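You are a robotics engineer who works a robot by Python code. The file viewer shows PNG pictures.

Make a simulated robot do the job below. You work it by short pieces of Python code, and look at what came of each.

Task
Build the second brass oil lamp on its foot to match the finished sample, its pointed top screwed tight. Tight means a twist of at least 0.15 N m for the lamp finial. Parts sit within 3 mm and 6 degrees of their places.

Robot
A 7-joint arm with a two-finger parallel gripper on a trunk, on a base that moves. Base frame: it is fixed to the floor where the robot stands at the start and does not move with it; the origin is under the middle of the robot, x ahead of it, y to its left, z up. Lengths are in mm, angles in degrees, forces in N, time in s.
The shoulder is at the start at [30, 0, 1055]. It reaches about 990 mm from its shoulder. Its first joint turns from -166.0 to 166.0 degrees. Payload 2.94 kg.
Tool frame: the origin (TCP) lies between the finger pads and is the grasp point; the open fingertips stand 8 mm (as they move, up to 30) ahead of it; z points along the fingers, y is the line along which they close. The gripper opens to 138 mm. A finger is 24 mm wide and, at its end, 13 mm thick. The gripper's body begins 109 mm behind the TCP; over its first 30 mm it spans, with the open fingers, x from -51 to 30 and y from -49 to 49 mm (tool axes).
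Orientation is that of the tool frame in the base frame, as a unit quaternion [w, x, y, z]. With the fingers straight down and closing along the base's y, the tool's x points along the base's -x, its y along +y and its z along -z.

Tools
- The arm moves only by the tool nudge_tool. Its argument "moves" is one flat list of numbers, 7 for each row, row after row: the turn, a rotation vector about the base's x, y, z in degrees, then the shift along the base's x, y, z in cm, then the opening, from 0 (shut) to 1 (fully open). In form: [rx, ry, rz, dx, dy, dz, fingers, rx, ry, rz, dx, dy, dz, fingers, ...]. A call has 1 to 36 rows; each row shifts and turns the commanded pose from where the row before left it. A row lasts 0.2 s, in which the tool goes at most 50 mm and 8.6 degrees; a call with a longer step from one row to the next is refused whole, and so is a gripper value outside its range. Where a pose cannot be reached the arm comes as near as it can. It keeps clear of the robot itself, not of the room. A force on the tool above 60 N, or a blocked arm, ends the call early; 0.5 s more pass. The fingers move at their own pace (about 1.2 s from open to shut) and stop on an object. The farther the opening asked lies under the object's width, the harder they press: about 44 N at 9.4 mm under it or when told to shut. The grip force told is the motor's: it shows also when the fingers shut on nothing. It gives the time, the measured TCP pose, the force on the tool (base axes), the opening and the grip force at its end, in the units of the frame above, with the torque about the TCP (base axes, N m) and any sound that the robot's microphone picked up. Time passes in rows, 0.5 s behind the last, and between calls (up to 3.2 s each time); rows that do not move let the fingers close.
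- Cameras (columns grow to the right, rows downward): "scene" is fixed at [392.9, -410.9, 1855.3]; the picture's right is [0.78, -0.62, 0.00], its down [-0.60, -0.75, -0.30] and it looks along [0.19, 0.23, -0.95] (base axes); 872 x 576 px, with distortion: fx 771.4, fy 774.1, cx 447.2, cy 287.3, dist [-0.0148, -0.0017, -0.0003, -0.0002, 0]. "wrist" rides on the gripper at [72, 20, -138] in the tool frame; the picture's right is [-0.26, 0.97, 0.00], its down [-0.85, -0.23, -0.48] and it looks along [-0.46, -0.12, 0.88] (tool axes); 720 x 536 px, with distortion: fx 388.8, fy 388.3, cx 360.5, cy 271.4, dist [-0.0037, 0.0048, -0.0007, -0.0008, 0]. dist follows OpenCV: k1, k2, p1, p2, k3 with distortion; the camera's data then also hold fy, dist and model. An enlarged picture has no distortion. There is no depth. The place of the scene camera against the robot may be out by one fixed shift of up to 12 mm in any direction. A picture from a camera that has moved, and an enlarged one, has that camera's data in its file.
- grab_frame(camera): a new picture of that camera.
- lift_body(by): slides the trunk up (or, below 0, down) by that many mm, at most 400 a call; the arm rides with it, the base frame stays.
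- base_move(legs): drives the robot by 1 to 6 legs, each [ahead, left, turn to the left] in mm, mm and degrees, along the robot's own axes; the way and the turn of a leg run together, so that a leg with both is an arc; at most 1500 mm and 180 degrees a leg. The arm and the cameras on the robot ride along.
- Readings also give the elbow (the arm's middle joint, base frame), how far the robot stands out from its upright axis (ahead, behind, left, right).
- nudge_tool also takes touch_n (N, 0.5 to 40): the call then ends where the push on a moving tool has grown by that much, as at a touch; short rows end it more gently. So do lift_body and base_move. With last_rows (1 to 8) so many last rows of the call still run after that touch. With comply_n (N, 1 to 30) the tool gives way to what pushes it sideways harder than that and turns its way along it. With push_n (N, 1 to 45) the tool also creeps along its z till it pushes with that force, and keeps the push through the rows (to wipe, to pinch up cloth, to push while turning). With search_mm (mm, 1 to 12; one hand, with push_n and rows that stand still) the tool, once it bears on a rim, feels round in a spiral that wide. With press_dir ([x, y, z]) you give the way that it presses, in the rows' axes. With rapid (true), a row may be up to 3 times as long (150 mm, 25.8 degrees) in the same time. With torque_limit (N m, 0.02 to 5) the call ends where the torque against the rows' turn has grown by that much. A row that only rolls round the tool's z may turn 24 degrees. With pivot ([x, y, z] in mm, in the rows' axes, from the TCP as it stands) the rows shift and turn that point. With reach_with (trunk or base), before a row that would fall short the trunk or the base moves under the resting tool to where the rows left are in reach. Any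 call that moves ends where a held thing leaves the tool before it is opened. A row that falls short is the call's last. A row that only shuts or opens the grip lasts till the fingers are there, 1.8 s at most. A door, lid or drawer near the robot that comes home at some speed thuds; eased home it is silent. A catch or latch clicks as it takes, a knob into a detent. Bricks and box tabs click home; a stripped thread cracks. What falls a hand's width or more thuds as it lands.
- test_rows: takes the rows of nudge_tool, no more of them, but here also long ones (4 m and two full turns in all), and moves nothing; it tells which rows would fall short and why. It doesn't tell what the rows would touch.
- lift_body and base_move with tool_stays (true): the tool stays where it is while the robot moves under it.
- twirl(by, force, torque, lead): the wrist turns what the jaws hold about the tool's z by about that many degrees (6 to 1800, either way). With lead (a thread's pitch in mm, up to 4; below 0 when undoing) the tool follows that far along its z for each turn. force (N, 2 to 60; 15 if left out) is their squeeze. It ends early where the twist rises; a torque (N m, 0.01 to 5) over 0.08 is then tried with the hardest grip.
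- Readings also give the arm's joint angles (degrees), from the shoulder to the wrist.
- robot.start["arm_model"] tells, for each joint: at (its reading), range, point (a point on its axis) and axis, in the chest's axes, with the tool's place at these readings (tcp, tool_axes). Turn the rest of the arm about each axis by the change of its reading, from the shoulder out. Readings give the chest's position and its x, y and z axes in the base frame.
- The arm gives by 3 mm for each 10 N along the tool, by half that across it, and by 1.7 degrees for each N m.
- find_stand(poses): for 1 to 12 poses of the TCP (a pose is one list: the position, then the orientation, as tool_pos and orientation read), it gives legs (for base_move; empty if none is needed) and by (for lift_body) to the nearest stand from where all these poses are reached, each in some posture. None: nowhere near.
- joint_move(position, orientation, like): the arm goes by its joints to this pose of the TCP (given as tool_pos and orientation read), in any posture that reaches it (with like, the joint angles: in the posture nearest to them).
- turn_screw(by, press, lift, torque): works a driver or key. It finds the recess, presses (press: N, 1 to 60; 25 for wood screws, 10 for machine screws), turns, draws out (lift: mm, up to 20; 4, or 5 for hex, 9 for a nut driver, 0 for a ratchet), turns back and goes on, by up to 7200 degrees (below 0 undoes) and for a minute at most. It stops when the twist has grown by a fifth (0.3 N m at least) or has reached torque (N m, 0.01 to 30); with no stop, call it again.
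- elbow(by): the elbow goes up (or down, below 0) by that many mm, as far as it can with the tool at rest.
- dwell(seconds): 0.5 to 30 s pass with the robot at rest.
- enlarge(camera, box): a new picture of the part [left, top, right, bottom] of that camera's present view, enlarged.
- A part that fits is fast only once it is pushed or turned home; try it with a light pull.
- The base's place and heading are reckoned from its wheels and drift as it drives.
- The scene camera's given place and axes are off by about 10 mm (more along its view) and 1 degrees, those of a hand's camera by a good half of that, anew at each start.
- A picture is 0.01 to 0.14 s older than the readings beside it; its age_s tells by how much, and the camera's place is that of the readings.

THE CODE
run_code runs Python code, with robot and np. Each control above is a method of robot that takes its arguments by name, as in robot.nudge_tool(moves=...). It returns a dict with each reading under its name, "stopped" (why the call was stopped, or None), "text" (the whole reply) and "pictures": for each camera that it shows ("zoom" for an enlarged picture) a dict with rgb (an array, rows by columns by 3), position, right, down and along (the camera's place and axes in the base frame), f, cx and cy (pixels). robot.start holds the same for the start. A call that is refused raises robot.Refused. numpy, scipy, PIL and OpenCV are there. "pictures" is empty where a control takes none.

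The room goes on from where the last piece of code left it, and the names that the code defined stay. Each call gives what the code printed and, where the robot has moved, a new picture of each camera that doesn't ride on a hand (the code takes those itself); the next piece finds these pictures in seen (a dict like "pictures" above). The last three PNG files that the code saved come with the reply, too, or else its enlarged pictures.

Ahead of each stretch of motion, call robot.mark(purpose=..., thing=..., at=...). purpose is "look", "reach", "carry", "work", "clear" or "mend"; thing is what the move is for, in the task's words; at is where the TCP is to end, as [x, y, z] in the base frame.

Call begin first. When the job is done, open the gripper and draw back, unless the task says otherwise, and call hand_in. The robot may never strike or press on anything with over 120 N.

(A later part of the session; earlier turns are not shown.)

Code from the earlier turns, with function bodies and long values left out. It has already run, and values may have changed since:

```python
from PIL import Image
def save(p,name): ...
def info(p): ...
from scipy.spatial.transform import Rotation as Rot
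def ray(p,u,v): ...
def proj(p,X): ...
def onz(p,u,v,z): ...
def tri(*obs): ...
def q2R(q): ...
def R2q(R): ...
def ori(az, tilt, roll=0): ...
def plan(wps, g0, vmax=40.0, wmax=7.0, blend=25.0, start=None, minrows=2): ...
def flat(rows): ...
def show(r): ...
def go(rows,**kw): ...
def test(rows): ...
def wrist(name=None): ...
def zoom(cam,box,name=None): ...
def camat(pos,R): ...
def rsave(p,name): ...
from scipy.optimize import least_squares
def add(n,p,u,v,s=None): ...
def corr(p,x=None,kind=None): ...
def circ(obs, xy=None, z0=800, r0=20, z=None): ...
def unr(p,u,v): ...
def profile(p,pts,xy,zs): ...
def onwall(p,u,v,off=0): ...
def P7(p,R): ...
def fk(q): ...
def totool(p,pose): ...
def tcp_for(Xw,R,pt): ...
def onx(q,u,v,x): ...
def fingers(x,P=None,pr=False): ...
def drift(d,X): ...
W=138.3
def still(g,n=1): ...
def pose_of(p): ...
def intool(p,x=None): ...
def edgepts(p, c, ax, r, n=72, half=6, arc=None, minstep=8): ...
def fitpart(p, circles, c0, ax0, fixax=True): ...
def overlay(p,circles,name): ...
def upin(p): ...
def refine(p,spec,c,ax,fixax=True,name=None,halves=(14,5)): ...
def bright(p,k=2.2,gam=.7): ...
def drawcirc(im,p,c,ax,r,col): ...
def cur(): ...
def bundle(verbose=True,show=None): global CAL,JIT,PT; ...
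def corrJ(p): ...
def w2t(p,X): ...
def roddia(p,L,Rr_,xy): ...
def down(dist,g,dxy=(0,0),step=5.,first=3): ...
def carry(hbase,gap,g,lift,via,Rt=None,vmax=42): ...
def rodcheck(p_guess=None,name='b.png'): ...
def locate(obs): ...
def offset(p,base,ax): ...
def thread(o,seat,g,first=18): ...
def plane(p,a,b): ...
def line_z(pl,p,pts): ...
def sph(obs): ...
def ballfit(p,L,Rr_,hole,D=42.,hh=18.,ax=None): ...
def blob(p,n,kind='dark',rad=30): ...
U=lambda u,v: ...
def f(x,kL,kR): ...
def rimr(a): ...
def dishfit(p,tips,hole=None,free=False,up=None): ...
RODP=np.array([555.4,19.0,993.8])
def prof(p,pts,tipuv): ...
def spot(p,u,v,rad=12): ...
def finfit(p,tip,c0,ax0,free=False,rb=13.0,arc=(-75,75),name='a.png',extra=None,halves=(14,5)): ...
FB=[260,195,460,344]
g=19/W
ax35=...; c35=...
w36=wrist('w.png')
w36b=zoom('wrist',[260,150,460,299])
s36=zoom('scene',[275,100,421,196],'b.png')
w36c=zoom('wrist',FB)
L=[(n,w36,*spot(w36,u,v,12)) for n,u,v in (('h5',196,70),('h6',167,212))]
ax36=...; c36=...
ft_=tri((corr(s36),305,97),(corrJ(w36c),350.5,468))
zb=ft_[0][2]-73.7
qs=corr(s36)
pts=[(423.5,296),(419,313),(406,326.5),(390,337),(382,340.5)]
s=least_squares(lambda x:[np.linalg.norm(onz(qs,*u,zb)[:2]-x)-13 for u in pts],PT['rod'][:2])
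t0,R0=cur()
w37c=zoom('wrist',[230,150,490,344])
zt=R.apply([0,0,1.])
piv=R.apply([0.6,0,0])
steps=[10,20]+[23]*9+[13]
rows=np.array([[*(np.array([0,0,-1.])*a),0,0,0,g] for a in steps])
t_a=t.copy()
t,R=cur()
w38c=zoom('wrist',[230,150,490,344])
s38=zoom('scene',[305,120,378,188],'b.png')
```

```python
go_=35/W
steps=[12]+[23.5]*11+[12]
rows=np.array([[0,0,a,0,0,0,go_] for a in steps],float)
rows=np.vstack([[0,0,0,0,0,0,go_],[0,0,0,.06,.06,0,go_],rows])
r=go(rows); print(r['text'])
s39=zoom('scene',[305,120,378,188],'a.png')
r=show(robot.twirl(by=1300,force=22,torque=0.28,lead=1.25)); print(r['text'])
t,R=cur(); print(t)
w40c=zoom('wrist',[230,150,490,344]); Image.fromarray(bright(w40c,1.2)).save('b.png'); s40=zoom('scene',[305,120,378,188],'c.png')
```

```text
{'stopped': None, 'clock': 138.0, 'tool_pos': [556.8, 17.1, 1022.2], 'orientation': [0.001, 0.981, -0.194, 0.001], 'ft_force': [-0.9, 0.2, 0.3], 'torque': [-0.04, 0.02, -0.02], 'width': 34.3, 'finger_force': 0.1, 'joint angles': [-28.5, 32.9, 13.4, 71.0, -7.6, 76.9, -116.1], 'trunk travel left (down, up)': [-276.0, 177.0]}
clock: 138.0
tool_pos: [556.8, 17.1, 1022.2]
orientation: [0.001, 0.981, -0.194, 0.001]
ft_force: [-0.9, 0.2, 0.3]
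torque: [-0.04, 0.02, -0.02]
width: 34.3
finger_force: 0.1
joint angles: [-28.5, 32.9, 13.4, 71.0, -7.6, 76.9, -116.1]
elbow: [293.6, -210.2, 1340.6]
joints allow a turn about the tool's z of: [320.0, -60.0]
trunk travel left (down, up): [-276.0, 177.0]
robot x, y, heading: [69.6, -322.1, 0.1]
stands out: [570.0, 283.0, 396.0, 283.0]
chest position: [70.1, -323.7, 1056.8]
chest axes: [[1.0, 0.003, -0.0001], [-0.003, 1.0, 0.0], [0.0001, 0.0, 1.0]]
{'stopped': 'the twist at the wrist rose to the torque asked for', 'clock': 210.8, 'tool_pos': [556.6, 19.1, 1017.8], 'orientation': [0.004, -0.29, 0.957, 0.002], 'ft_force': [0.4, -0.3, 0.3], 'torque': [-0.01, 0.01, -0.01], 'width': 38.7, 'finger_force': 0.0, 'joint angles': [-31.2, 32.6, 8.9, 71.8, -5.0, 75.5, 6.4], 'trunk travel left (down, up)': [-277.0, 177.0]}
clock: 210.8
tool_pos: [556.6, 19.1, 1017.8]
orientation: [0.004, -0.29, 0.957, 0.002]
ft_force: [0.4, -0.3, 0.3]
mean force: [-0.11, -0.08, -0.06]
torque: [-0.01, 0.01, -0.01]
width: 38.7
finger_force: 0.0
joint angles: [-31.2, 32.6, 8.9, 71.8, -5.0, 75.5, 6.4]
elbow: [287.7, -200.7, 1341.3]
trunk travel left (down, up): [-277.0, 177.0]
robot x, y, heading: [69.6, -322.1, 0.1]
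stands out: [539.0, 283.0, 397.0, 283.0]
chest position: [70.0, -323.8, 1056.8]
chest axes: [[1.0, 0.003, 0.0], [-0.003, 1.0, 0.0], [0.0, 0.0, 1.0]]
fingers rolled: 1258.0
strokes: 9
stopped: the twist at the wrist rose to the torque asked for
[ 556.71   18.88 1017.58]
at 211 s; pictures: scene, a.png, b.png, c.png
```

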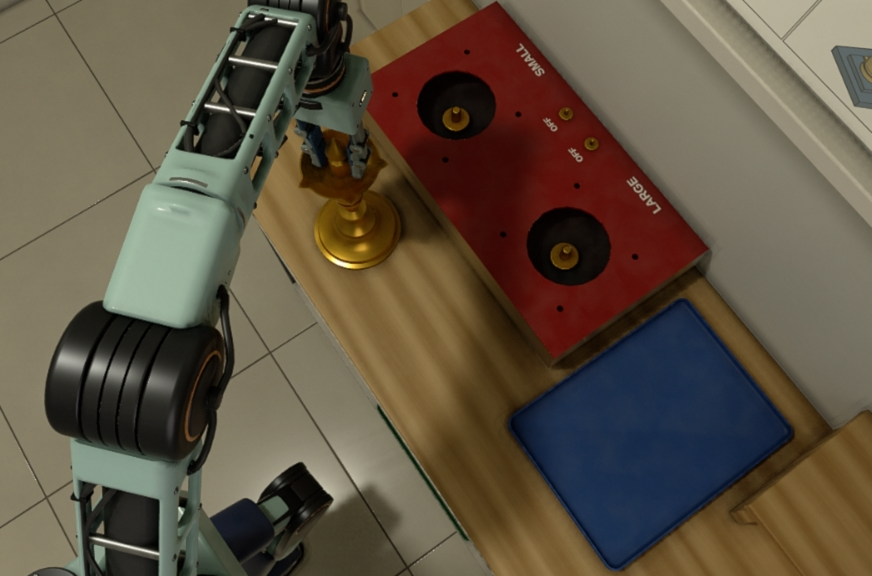

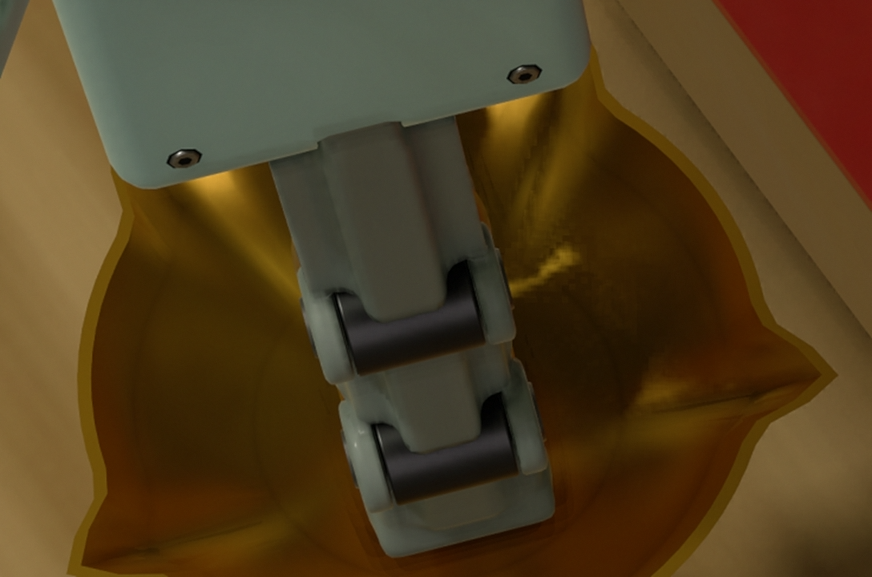

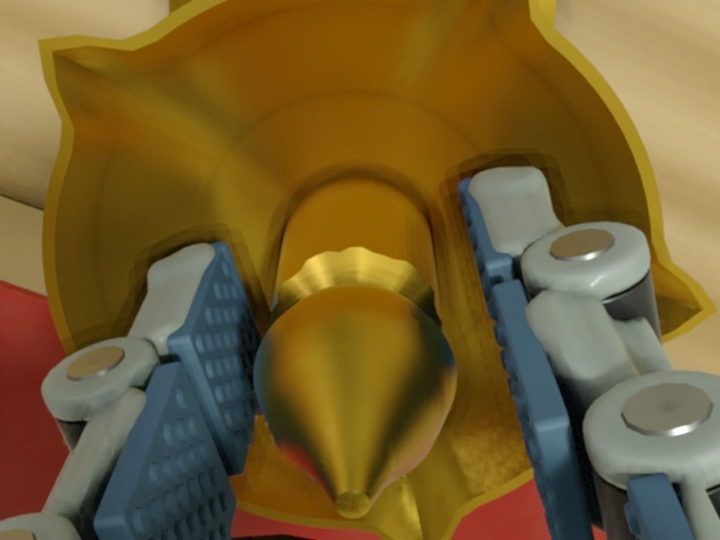

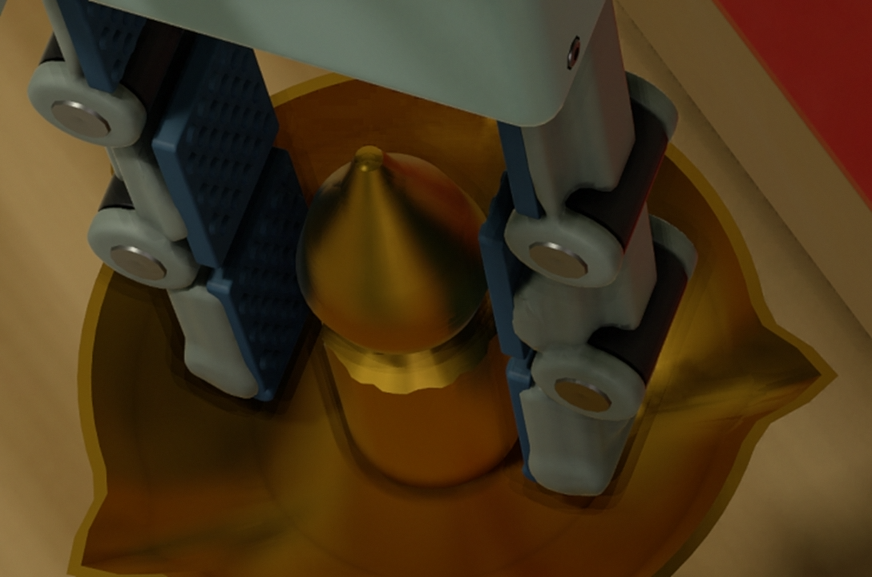

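```python
qs=corr(s40)
# dish pose from its spout tips and the finial from tip and base outline, in the one wrist picture, helped by the scene picture
tipsW={'a':(38.5,39.5),'b':(718,309)}
w40=wrist('w.png'); w40d=zoom('wrist',[205,115,525,385]); Image.fromarray(bright(w40d,1.2)).save('a.png')
for nm,s,u in (('before',s38,(364,146)),('now',s40,(369,157))):
    o_,d_=ray(corr(s),*u); k=((PT['rod'][:2]+[.27,-.08]-o_[:2])@d_[:2])/(d_[:2]@d_[:2]); print(nm,'finial tip',o_+k*d_)
cen=PT['rod'][:2]+[.27,-.08]
for nm,s,pts in (('before',s38,[(365,447),(432,476),(395,469),(470,469),(505,443)]),('now',s40,[(358,452),(432,487),(395,481),(475,478),(505,458)])):
    f=lambda z:[np.linalg.norm(onz(corr(s),*u,z[0])[:2]-cen)-13 for u in pts]; sol=least_squares(f,[980]); print(nm,'base z',sol.x,sol.fun)
P=[(580,103),(837,459),(110,221)]
f=lambda x:[np.linalg.norm(onz(corr(s36),*u,x[2])[:2]-x[:2])-60 for u in [(499,137),(679,385),(139,525),(170,217)]]
sol=least_squares(f,[555,19,995]); print('dish rim',sol.x,sol.fun)
ring=[(327,236),(370,175),(416,215)]
```

```text
before finial tip [ 554.97   18.72 1057.04]
now finial tip [ 555.2    18.63 1053.91]
before base z [983.74] [-0.28 -0.06 -0.12  0.15  0.14]
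now base z [979.96] [ 0.35 -0.17  0.14 -0.13  0.11]
dish rim [555.34  19.93 991.74] [-0.13  0.08 -0.08  0.12]
at 211 s; pictures: w.png, a.png
```

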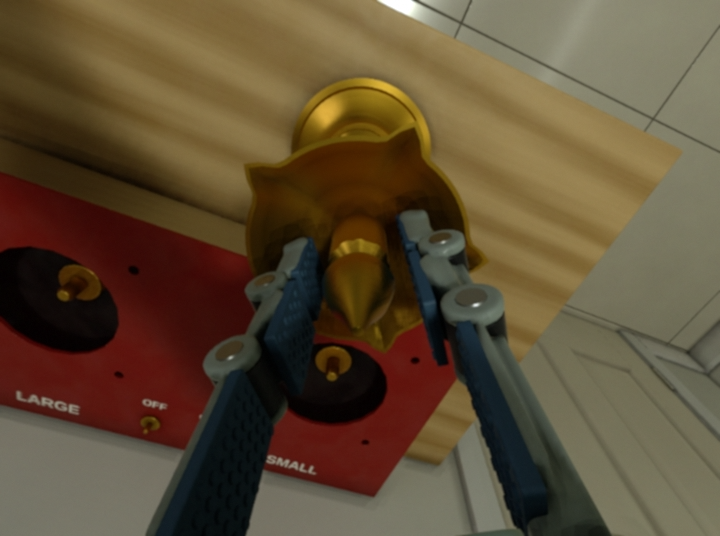

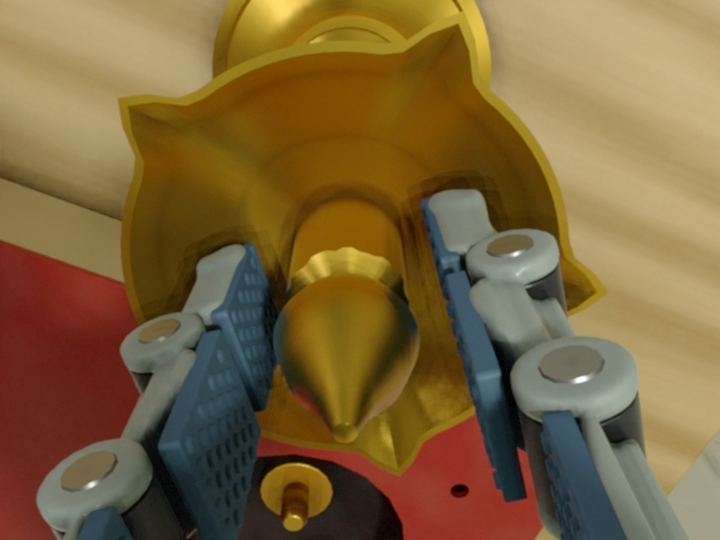

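```python
z=zoom('wrist',[300,180,420,269]); Image.fromarray(bright(z,1.6,.9)).save('a.png'); w40z=z
z=zoom('scene',[325,160,361,184]); Image.fromarray(bright(z,1.8,.9)).save('b.png')
q=intool(w40d); up=upin(w40d)
def f(x):
    c=x[:3]; ax=Rot.from_rotvec(np.radians([x[4],x[5],0])).apply(up); e1=np.cross([0,1,0],ax); e1/=np.linalg.norm(e1); e2=np.cross(ax,e1); out=[]
    for k,u in ((0,(118,98)),(1,(463,12)),(2,(607,292)),(3,(399,476))):
        a=np.radians(x[3]+sg*72*k); out+=list(proj(q,c+60*(np.cos(a)*e1+np.sin(a)*e2))[0]-u)
    return out
best=None
for sg in (1,-1):
    for a0 in (0,90,180,270):
        s=least_squares(f,[0,0,23,a0,0,0])
        if best is None or s.cost<best.cost: best=s
print('dish rim centre in tool',best.x,best.fun)
c40,ax40=finfit(w40c,(351.5,505),np.array([0,0,38.5]),up,free=False,arc=(-60,60),name='c.png',halves=(10,4)); print('finial base in tool',c40,'below rim by',c40[2]-best.x[2])
```

```text
dish rim centre in tool [  1.86  -0.87  23.18 325.74  10.72 179.59] [ 0.09  0.23  0.09 -0.41 -0.27  0.29  0.07 -0.06]
finial base in tool [ 0.83 -0.53 39.04] below rim by 15.853846413225718
at 211 s; pictures: a.png, b.png, c.png
```

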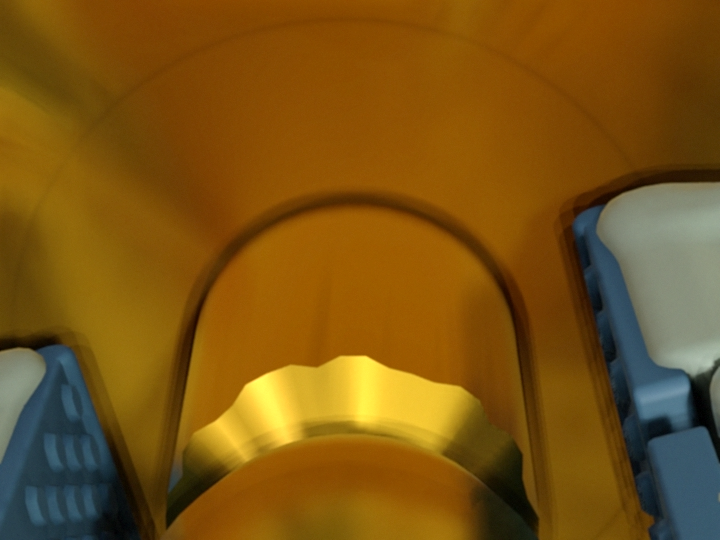

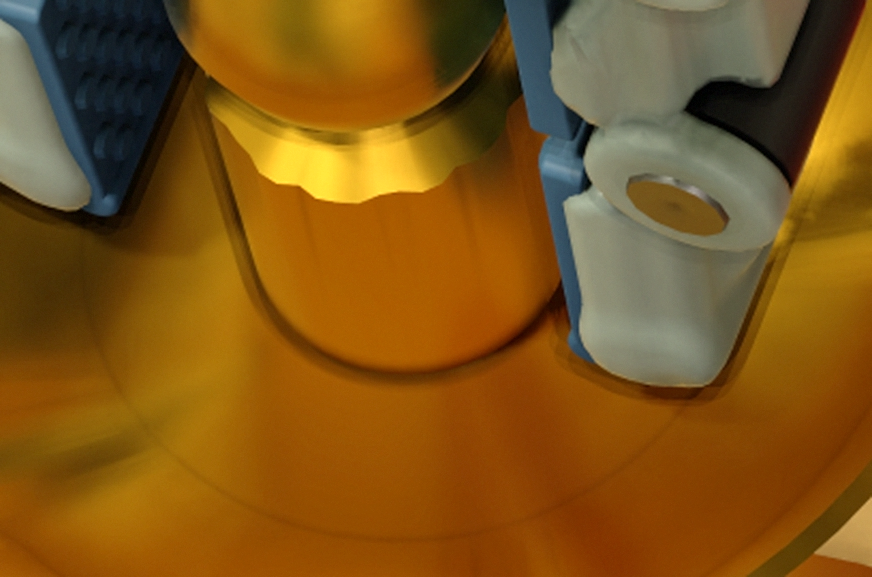

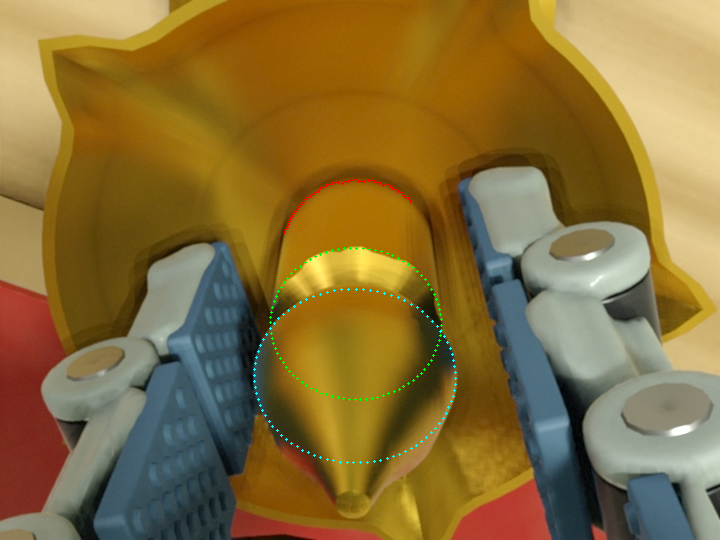

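```python
t,R=cur(); pE=np.array([400,-85,1090.]); RE=ori(34,25)
rows=plan([(t+[0,0,22],R,42/W),(t+[0,0,95],R,75/W),(pE,RE,1.)],39/W,vmax=36,blend=20,start=(t,R)); test(rows)
robot.mark(purpose='clear',thing='lamp finial',at=[float(x) for x in pE])
r=go(rows)
wE=wrist('w.png'); u=proj(corr(wE),[555,19,925])[0]; zE=zoom('wrist',[u[0]-220,u[1]-165,u[0]+220,u[1]+165]); rsave(zE,'a.png'); sE=zoom('scene',[260,115,440,280],'b.png')
```

```text
10 rows: every row is in reach
{'stopped': "stopped in row 8: the arm was blocked (arm near the robot's body); the commanded pose is now the measured one", 'clock': 213.8, 'tool_pos': [461.5, -45.3, 1099.4], 'orientation': [0.126, -0.29, 0.948, 0.04], 'ft_force': [0.2, 0.4, -0.7], 'torque': [-0.02, -0.01, -0.03], 'width': 124.5, 'finger_force': 0.1, 'joint angles': [-28.3, 0.5, 9.6, 104.1, -1.2, 60.1, 4.4], 'trunk travel left (down, up)': [-277.0, 177.0]}
at 214 s; pictures: scene, w.png, a.png, b.png
```

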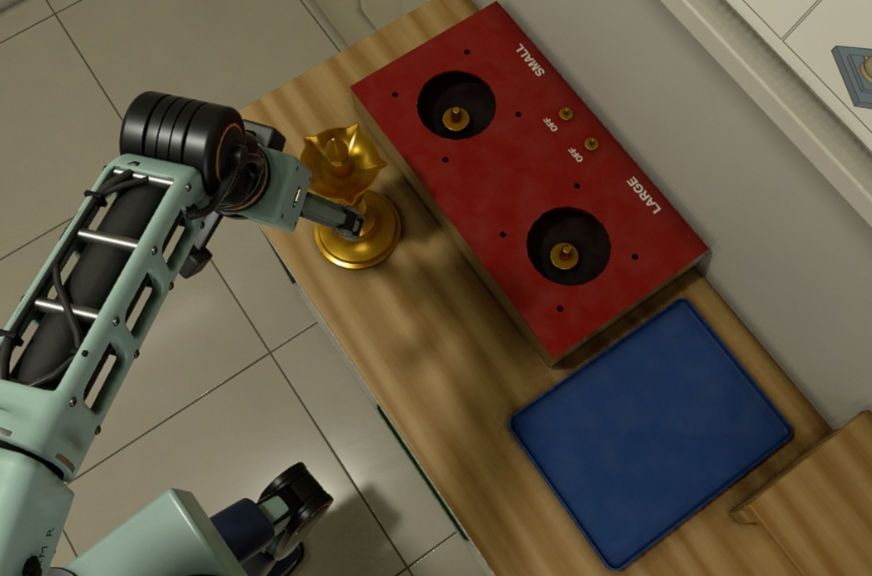

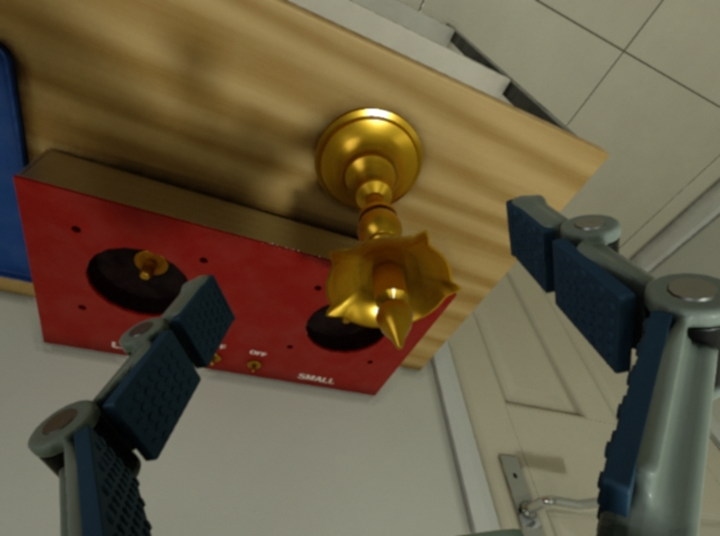

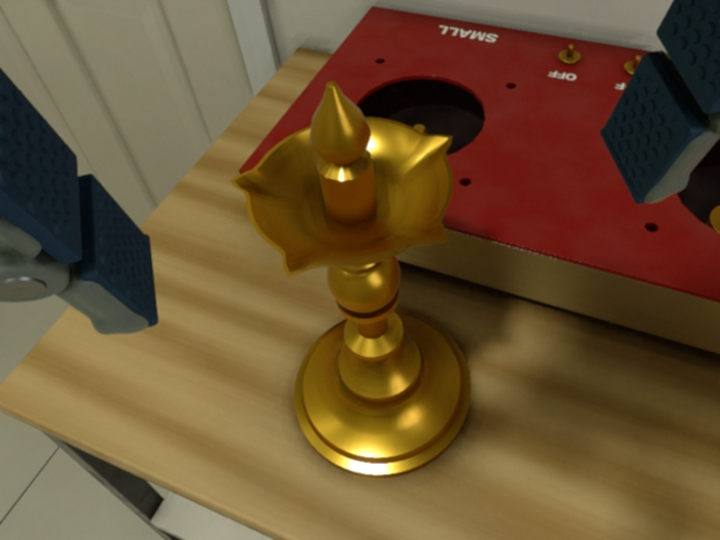

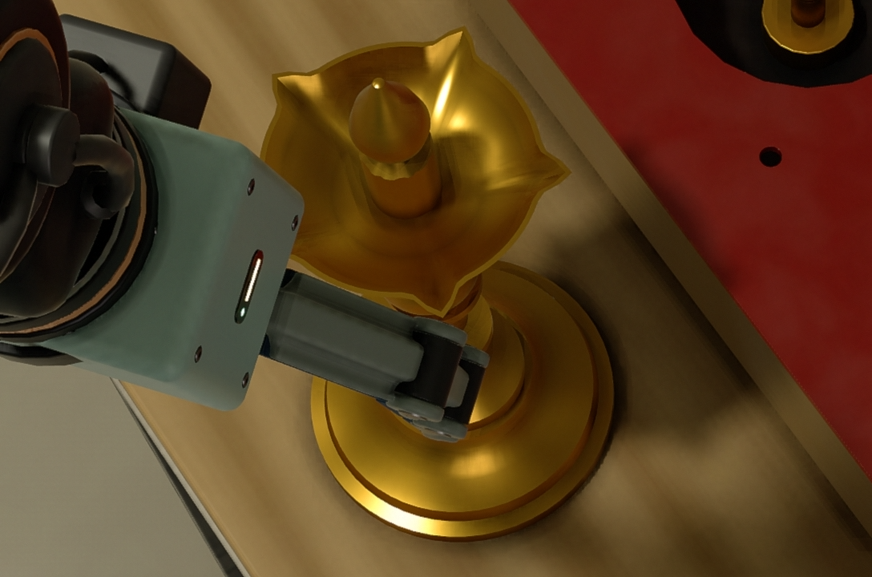

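Request:
hand_in()

```text
Handed in.
```

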